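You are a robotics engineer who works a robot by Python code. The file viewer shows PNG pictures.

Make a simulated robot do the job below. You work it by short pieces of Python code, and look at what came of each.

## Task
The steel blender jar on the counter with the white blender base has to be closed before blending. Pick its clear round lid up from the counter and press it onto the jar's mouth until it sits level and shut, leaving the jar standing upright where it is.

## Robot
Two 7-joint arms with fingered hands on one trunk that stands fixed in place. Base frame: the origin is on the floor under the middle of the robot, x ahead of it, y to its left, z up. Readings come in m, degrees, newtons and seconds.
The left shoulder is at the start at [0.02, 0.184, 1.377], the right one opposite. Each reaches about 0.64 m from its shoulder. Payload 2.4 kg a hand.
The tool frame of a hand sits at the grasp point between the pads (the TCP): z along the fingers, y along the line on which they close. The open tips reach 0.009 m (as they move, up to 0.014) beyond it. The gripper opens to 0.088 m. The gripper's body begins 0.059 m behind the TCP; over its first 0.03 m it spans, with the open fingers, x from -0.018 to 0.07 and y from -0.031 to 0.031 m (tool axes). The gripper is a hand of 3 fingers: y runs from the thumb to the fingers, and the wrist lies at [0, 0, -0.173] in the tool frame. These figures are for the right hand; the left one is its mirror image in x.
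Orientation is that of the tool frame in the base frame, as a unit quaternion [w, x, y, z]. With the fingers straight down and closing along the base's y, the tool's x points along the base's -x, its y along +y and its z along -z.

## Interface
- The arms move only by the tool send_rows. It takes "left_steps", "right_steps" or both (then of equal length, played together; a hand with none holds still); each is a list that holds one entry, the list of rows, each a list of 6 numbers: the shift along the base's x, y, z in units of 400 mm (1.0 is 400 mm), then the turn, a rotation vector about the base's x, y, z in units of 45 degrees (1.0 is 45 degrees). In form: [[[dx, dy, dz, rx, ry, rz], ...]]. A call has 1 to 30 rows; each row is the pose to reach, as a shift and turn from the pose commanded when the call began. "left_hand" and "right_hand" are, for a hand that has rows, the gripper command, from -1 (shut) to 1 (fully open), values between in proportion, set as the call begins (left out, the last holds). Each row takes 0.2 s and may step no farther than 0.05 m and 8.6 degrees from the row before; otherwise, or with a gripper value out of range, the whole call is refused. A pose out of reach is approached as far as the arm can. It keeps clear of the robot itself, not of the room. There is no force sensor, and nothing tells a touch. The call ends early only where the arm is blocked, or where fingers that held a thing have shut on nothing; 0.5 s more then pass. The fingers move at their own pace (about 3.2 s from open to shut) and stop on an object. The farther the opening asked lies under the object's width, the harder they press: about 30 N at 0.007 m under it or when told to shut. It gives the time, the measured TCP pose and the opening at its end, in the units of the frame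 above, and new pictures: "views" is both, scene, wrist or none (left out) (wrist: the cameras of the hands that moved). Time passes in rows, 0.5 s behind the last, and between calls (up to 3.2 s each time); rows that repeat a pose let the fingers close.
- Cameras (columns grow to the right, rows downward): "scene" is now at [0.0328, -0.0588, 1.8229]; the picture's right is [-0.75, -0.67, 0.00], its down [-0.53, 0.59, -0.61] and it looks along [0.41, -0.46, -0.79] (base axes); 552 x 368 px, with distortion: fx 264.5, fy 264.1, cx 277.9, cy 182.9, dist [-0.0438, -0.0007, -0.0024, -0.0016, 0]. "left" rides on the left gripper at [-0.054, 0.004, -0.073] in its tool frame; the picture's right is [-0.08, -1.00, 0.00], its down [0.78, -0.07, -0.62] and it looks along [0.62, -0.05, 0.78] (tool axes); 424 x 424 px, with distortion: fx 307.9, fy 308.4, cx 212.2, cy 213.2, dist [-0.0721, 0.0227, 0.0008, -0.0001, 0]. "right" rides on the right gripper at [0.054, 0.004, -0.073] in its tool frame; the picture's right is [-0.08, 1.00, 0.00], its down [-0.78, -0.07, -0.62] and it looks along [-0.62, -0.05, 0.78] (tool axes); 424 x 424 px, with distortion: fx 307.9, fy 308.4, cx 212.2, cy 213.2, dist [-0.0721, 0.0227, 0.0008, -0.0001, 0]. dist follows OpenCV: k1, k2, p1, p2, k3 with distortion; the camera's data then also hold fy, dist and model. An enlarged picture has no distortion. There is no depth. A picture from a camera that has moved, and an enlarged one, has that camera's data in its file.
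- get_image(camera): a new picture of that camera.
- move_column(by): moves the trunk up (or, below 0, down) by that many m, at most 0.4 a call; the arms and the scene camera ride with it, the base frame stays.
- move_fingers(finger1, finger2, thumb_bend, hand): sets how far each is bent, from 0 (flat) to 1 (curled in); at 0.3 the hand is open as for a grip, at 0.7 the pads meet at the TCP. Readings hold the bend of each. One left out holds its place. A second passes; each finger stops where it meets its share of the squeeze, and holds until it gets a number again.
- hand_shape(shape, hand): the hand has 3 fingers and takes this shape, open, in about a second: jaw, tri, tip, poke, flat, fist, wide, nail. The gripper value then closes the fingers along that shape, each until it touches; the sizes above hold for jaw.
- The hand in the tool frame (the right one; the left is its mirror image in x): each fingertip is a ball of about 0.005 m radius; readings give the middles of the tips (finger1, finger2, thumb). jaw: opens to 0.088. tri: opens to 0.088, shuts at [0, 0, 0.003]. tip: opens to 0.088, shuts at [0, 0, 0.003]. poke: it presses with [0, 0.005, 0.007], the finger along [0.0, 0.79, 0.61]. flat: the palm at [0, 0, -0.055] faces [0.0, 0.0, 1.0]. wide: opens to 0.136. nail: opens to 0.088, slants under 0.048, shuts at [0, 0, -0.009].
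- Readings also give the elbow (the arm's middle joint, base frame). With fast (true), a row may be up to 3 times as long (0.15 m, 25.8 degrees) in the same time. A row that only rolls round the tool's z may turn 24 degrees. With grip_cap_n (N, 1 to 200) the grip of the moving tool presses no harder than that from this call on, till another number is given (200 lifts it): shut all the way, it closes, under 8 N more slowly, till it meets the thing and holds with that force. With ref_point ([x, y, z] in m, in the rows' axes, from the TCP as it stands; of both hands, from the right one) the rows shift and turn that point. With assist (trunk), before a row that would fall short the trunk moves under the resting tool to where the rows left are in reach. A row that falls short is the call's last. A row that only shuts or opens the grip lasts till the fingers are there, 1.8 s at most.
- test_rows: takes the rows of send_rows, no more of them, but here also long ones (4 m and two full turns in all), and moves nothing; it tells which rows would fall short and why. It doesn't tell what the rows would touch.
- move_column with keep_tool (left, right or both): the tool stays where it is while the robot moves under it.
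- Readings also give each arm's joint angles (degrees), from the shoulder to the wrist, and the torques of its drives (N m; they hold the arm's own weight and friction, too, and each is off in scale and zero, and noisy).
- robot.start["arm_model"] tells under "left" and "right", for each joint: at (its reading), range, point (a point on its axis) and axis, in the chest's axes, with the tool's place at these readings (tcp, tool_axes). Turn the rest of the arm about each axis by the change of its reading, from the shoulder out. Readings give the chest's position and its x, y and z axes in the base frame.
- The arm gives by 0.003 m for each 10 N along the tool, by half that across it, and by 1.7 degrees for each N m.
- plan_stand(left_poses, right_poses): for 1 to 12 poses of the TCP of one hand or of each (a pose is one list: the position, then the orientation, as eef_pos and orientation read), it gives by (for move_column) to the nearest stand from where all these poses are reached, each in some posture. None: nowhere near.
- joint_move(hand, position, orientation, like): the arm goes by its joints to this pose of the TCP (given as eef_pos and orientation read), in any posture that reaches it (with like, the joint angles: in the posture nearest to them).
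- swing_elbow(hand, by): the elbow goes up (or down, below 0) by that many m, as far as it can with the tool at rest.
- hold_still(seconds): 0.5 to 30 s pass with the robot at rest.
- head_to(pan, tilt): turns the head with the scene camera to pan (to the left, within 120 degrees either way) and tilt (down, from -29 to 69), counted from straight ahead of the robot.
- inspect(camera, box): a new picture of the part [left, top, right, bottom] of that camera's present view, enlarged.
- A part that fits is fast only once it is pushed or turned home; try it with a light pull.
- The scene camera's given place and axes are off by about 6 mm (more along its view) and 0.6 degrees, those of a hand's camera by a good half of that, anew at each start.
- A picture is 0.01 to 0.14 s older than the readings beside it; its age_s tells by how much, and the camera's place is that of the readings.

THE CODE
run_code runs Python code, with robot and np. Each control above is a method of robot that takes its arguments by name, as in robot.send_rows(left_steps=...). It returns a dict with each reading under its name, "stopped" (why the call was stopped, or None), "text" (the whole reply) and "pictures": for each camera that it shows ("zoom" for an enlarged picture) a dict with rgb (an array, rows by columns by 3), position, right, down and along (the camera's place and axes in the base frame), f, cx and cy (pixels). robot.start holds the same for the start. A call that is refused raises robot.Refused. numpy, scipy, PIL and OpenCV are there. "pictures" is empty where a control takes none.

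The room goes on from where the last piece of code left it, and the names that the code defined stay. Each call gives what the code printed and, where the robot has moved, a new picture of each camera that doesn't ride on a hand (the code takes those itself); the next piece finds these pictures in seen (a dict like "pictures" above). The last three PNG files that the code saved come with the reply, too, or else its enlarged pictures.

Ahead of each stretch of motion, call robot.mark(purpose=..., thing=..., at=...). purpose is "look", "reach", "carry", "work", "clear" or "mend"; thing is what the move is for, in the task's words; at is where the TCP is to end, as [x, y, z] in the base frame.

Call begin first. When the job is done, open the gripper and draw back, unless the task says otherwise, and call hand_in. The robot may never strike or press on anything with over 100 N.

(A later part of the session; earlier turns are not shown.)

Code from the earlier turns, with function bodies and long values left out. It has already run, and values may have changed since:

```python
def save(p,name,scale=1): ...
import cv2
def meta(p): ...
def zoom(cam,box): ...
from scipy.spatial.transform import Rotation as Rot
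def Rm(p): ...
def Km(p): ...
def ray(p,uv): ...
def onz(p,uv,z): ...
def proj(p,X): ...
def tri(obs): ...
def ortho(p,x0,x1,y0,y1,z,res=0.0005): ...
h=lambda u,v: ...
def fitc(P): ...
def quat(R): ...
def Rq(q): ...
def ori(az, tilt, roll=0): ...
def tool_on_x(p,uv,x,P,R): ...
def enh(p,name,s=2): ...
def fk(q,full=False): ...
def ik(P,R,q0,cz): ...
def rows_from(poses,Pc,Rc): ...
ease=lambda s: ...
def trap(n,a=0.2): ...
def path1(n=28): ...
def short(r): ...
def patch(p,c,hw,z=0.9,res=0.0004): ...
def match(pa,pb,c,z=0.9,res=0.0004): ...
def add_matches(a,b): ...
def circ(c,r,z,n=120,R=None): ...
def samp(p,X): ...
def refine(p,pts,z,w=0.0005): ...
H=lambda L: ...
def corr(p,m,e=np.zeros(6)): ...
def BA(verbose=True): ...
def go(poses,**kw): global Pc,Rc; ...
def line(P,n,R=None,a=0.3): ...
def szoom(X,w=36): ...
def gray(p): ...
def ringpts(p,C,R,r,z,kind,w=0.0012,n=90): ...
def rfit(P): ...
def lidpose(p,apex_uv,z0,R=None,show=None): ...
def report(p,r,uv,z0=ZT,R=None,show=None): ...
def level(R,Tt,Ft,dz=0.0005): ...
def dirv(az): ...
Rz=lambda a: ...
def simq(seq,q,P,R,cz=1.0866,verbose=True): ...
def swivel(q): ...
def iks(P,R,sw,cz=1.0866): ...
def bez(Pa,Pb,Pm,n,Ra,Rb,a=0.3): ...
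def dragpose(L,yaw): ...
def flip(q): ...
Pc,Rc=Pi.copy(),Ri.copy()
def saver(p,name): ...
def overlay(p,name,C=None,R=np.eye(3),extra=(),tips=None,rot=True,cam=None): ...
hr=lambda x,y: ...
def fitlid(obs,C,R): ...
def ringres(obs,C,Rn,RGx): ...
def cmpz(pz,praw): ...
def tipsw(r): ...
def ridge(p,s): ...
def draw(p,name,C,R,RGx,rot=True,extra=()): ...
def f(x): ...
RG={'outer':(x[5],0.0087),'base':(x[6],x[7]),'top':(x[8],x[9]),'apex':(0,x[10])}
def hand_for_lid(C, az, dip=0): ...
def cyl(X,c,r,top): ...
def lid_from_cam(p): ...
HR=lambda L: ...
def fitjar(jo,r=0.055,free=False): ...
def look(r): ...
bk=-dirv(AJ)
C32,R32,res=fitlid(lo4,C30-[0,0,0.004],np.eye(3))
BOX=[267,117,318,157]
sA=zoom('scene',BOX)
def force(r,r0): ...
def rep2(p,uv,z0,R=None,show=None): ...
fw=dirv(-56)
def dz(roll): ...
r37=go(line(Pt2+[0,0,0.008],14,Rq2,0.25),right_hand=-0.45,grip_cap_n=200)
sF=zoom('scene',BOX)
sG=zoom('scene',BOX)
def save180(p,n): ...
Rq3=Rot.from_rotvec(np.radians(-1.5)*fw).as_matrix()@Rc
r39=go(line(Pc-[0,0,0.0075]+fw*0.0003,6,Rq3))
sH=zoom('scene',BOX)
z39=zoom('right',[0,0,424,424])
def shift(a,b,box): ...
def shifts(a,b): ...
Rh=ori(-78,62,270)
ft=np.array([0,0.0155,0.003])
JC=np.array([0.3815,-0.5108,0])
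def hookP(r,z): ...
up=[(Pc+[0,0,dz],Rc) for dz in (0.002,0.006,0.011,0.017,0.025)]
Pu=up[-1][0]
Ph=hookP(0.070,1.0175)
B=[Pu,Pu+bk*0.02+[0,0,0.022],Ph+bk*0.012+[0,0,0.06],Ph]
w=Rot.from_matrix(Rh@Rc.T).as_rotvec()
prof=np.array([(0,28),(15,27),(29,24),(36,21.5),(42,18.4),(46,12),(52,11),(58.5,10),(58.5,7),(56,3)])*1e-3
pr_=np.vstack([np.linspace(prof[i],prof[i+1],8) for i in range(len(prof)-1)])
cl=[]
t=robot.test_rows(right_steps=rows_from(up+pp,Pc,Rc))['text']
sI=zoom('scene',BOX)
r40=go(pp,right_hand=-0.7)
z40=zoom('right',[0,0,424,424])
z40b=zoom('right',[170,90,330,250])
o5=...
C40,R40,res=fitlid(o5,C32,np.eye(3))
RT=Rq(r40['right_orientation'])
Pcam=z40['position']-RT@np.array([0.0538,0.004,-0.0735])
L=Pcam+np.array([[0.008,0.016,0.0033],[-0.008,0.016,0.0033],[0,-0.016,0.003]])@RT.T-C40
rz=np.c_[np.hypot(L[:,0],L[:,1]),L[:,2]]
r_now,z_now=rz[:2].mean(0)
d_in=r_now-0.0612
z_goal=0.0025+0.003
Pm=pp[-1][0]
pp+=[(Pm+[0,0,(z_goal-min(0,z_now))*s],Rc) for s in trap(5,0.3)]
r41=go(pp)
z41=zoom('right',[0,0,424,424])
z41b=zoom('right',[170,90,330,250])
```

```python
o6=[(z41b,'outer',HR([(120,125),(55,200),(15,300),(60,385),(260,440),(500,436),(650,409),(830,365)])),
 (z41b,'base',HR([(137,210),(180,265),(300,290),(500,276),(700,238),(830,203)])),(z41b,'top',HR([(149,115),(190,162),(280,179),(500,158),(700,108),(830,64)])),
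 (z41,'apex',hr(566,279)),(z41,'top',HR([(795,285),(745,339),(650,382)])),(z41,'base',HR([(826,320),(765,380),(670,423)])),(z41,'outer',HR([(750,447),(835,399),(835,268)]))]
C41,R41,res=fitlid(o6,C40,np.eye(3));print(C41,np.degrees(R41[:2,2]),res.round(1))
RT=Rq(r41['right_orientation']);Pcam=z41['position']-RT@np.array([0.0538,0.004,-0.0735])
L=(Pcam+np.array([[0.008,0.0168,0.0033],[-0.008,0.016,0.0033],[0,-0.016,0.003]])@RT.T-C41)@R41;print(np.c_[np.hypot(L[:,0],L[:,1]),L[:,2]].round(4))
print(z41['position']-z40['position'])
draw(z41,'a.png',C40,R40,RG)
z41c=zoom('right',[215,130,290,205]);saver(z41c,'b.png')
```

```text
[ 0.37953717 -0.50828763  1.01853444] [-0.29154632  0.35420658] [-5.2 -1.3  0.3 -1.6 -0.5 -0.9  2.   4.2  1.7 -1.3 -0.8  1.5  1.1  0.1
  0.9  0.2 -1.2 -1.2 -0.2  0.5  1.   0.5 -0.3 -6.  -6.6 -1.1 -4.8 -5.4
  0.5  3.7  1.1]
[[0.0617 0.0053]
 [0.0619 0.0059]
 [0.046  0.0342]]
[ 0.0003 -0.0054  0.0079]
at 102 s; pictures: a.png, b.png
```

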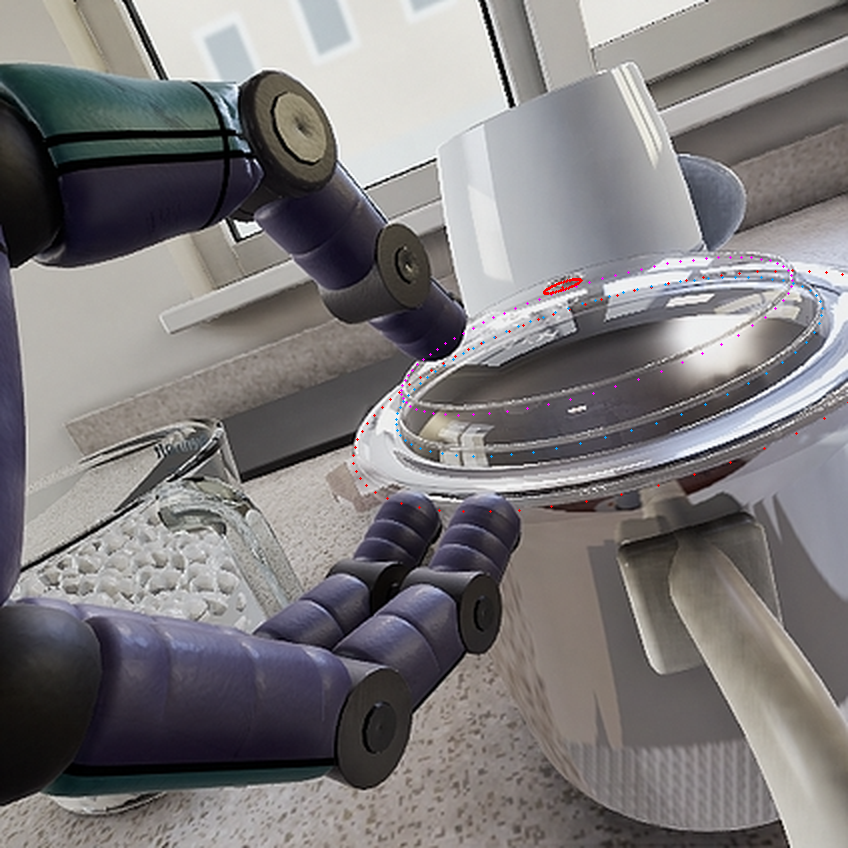

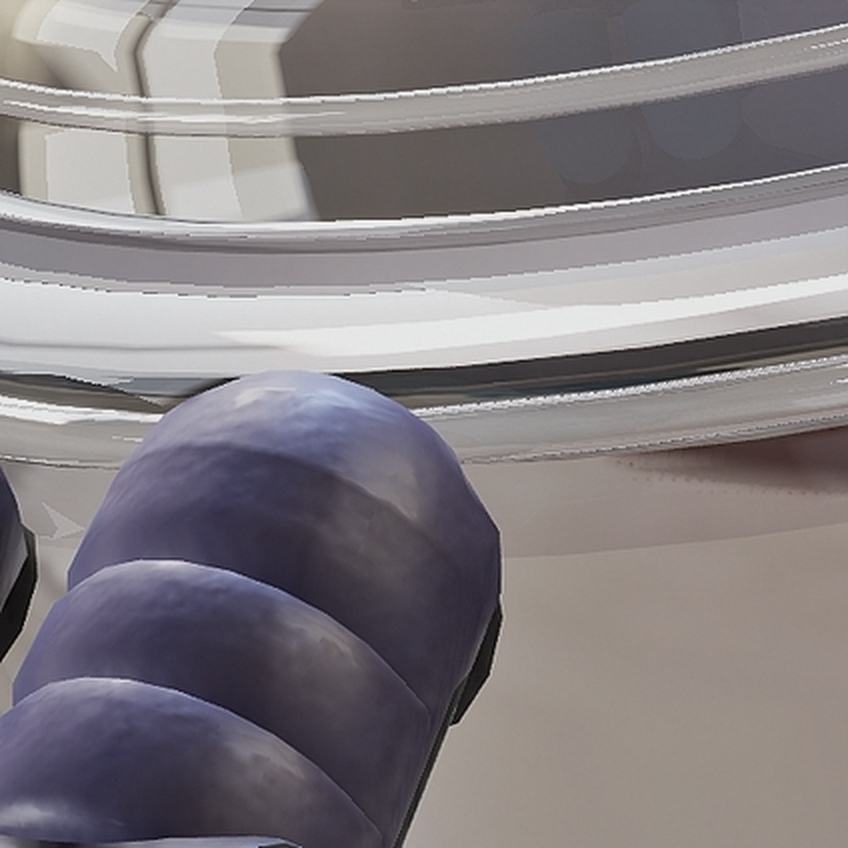

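```python
r42=go(line(Pc-bk*0.001+[0,0,0.0025],4));print(force(r42,r40).round(1))
z42=zoom('right',[0,0,424,424]);z42b=zoom('right',[170,90,330,250]);z42c=zoom('right',[215,130,290,205])
draw(z42,'a.png',(C40+C41)/2,R40,RG);saver(z42b,'b.png');saver(z42c,'c.png')
```

```text
{'clock': 102.6, 'stopped': None, 'right_eef_pos': [0.3697, -0.4533, 1.0404], 'right_orientation': [0.054, -0.088, 0.854, -0.51], 'right_opening': 0.0208, 'right_bend': [0.6, 0.6, 0.61], 'right_fingertips': [[0.0085, 0.0169, 0.0028], [-0.0079, 0.016, 0.0045], [0.0003, -0.016, 0.0031]], 'right_joint angles': [145.7, 16.8, -12.8, 97.9, -94.3, -52.6, -53.0], 'right_joint torques': [6.1, -1.53, -0.02, -2.41, -0.24, -0.22, -0.01], 'chest position': [-0.0002, -0.0003, 1.0876]}
[ 0.   0.5 -0.7]
at 103 s; pictures: scene, a.png, b.png, c.png
```

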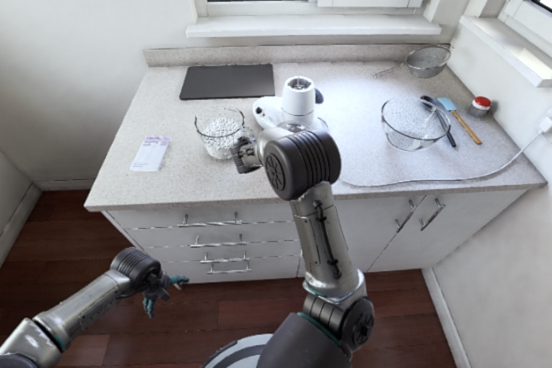

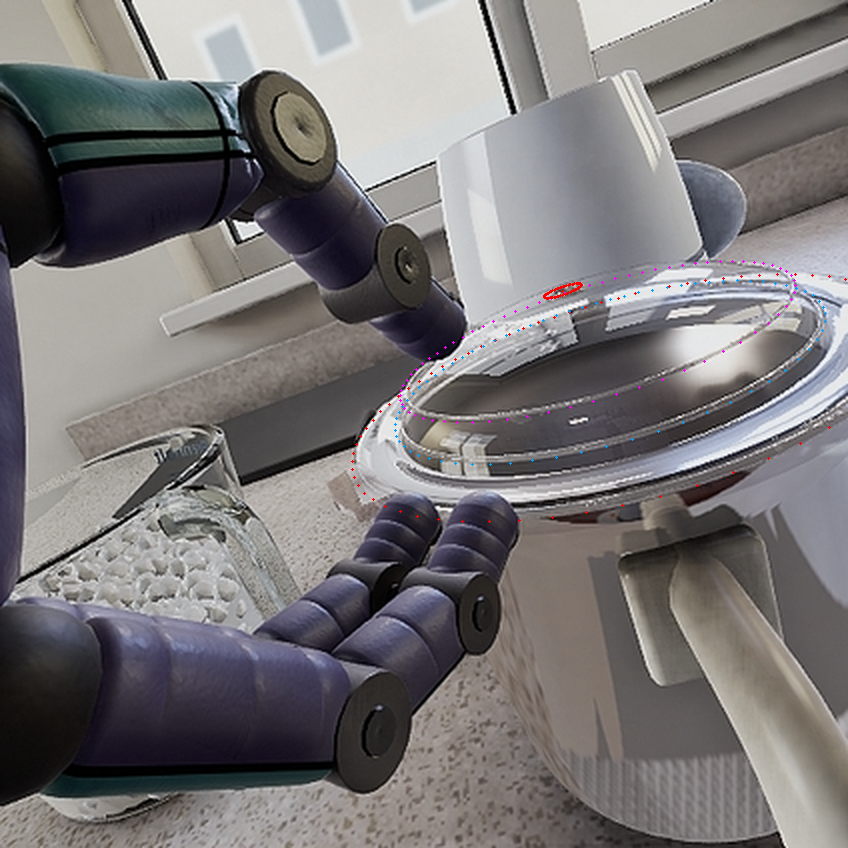

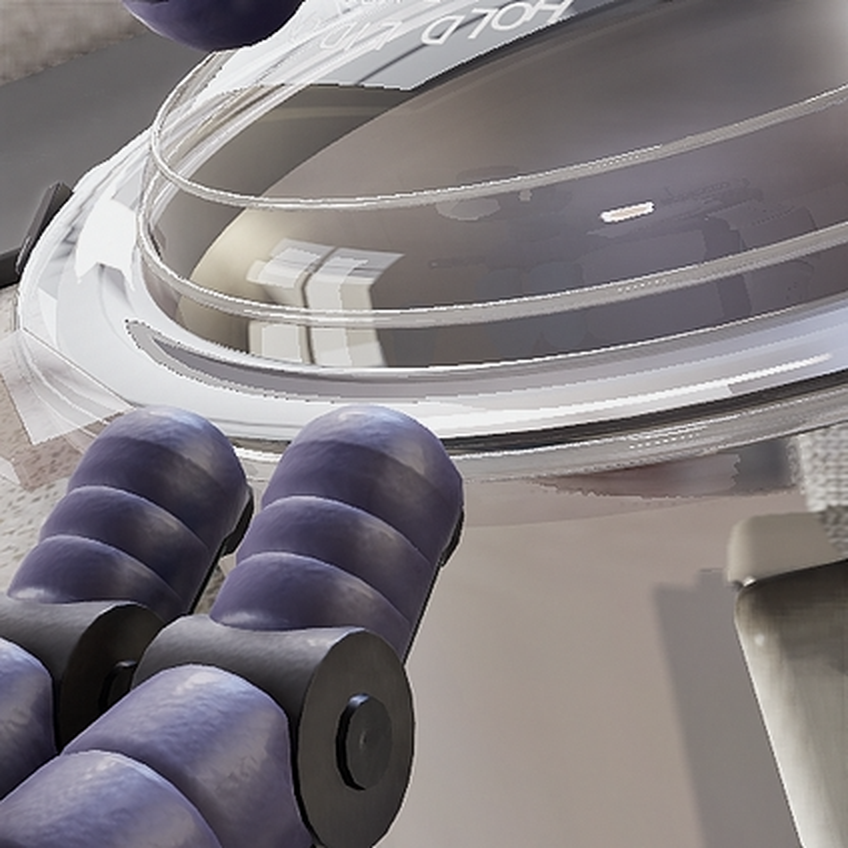

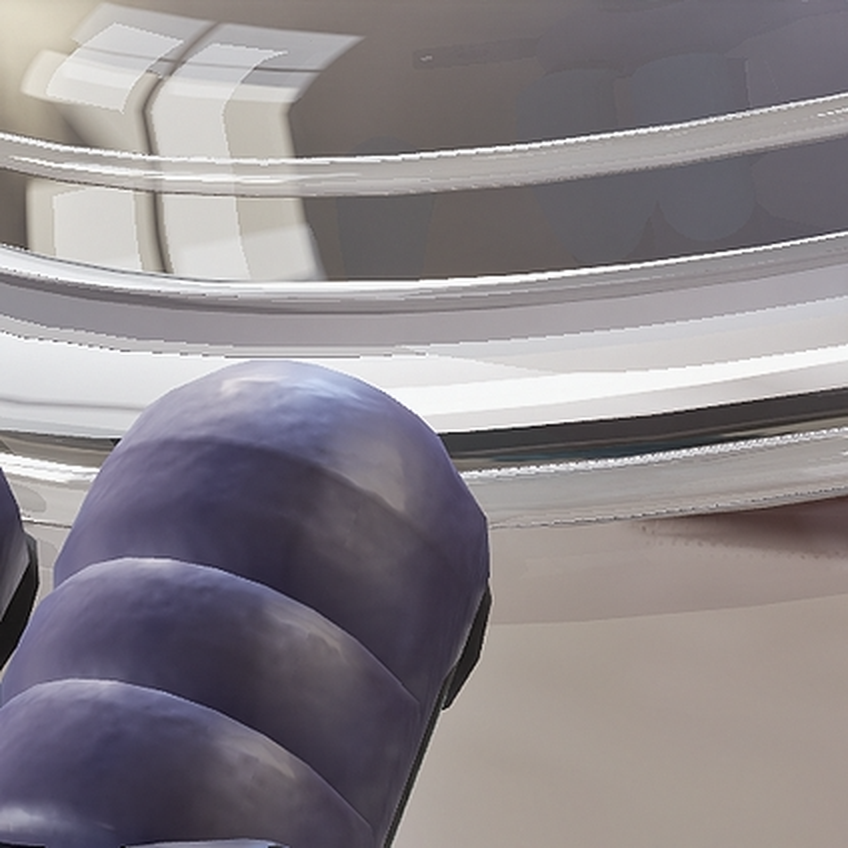

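```python
Pf=np.array([0.385,-0.32,1.07]);Rf=ori(-62,62,270)
pp=bez(Pc,Pf,Pc+bk*0.07+[0,0,0.005],14,Rc,Rf)
t=robot.test_rows(right_steps=rows_from(pp,Pc,Rc))['text'];print(t);assert 'every row is in reach' in t
robot.mark(purpose='clear',thing='clear round lid',at=Pf.tolist())
r43=go(pp,right_hand=1.0)
sZ=zoom('scene',BOX);save(sZ,'a.png',2)
try: shifts(sA,sZ)
except Exception as e: print(e)
z43=zoom('right',[0,0,424,424]);saver(z43,'b.png')
sY=zoom('scene',[120,60,350,213]);save(sY,'c.png',2)
```

```text
every row is in reach
right fingertips at the last pose, as now bent (base frame): [[0.376, -0.319, 1.055], [0.39, -0.313, 1.054], [0.39, -0.329, 1.083]]
{'clock': 105.7, 'stopped': None, 'right_eef_pos': [0.3849, -0.321, 1.0681], 'right_orientation': [0.123, -0.206, 0.832, -0.5], 'right_opening': 0.136, 'right_bend': [0.0, 0.0, 0.0], 'right_fingertips': [[0.0074, 0.0726, -0.0139], [-0.0082, 0.0706, -0.0121], [-0.0003, -0.0721, -0.0144]], 'right_joint angles': [155.3, 3.9, 2.6, 112.4, -91.2, -55.3, -50.7], 'right_joint torques': [4.84, -0.53, 0.43, -2.23, -0.13, -0.2, 0.05], 'chest position': [-0.0002, -0.0004, 1.0875]}
OpenCV(4.12.0) /io/opencv/modules/video/src/ecc.cpp:589: error: (-7:Iterations do not converge) The algorithm stopped before its convergence. The correlation is going to be minimized. Images may be uncorrelated or non-overlapped in function 'findTransformECC'
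at 106 s; pictures: scene, a.png, b.png, c.png
```

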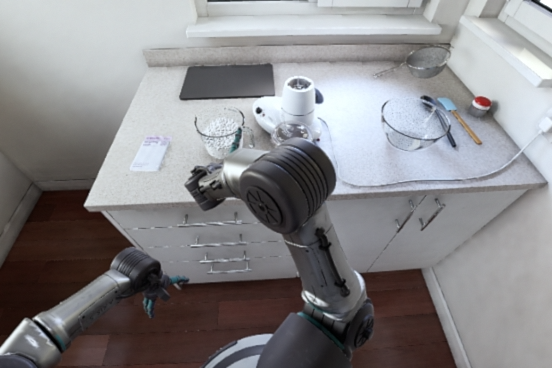

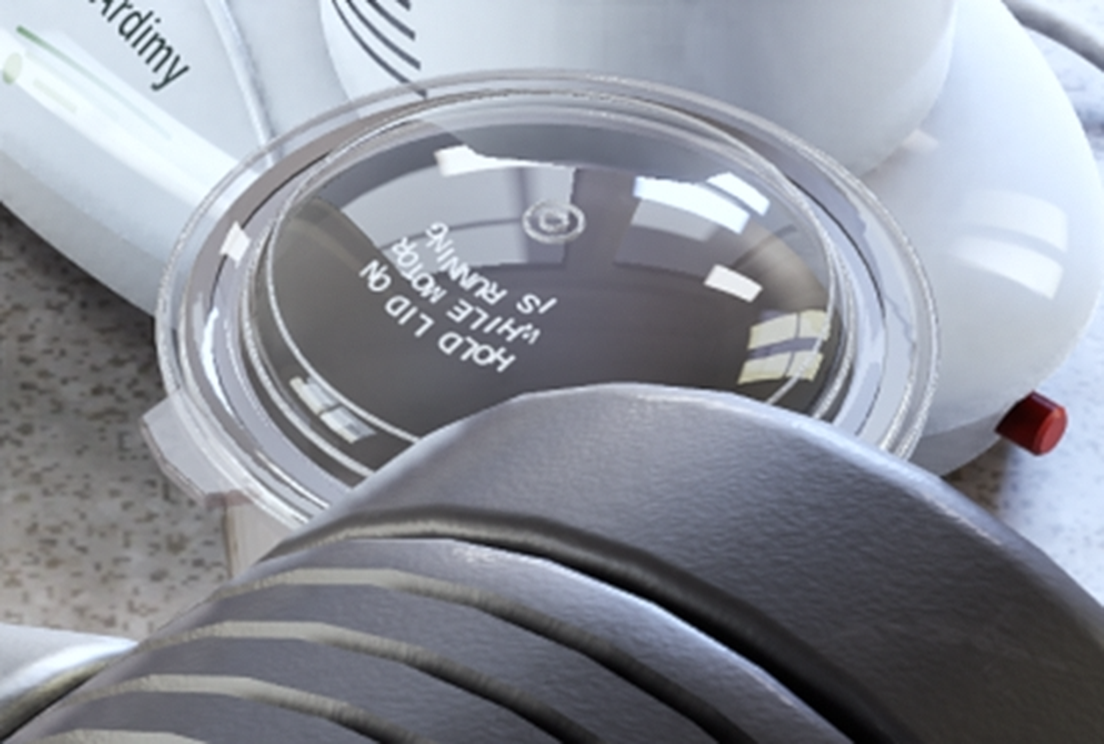

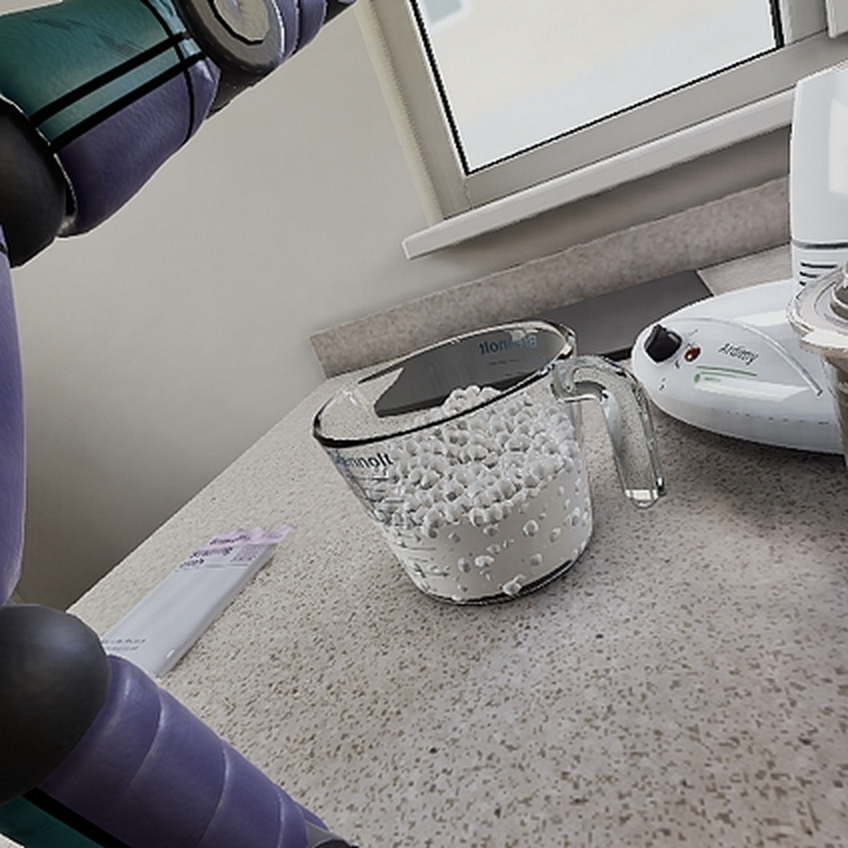

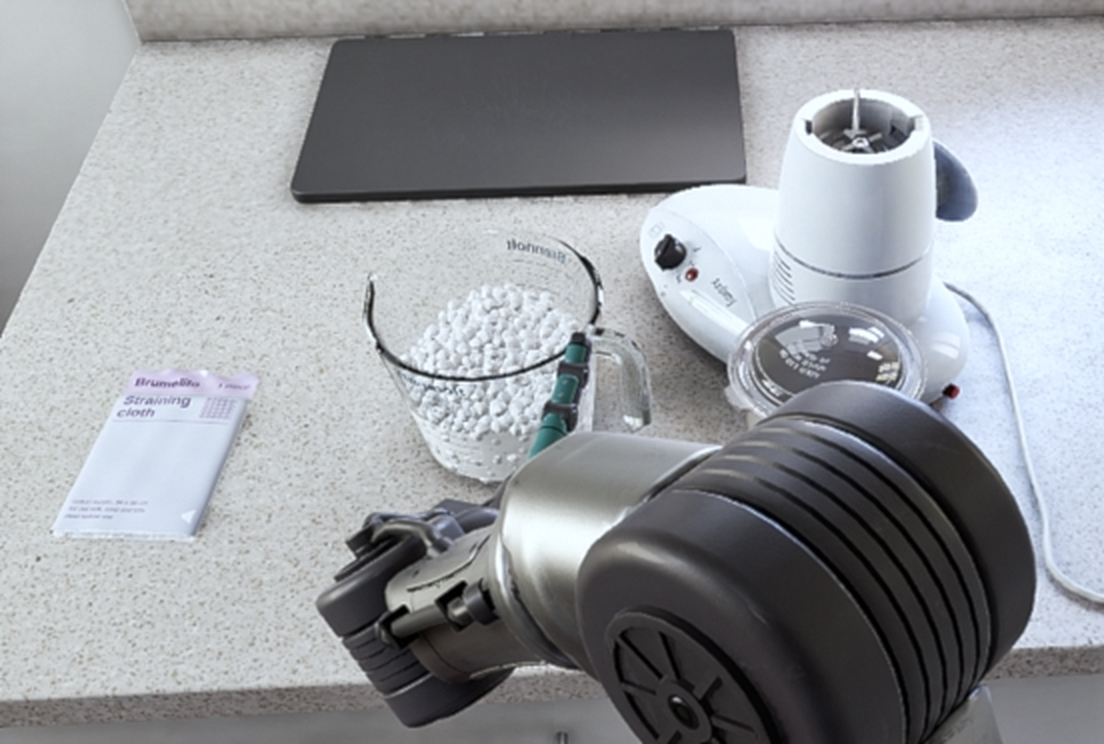

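Request:
hand_in()

```text
Handed in.
```

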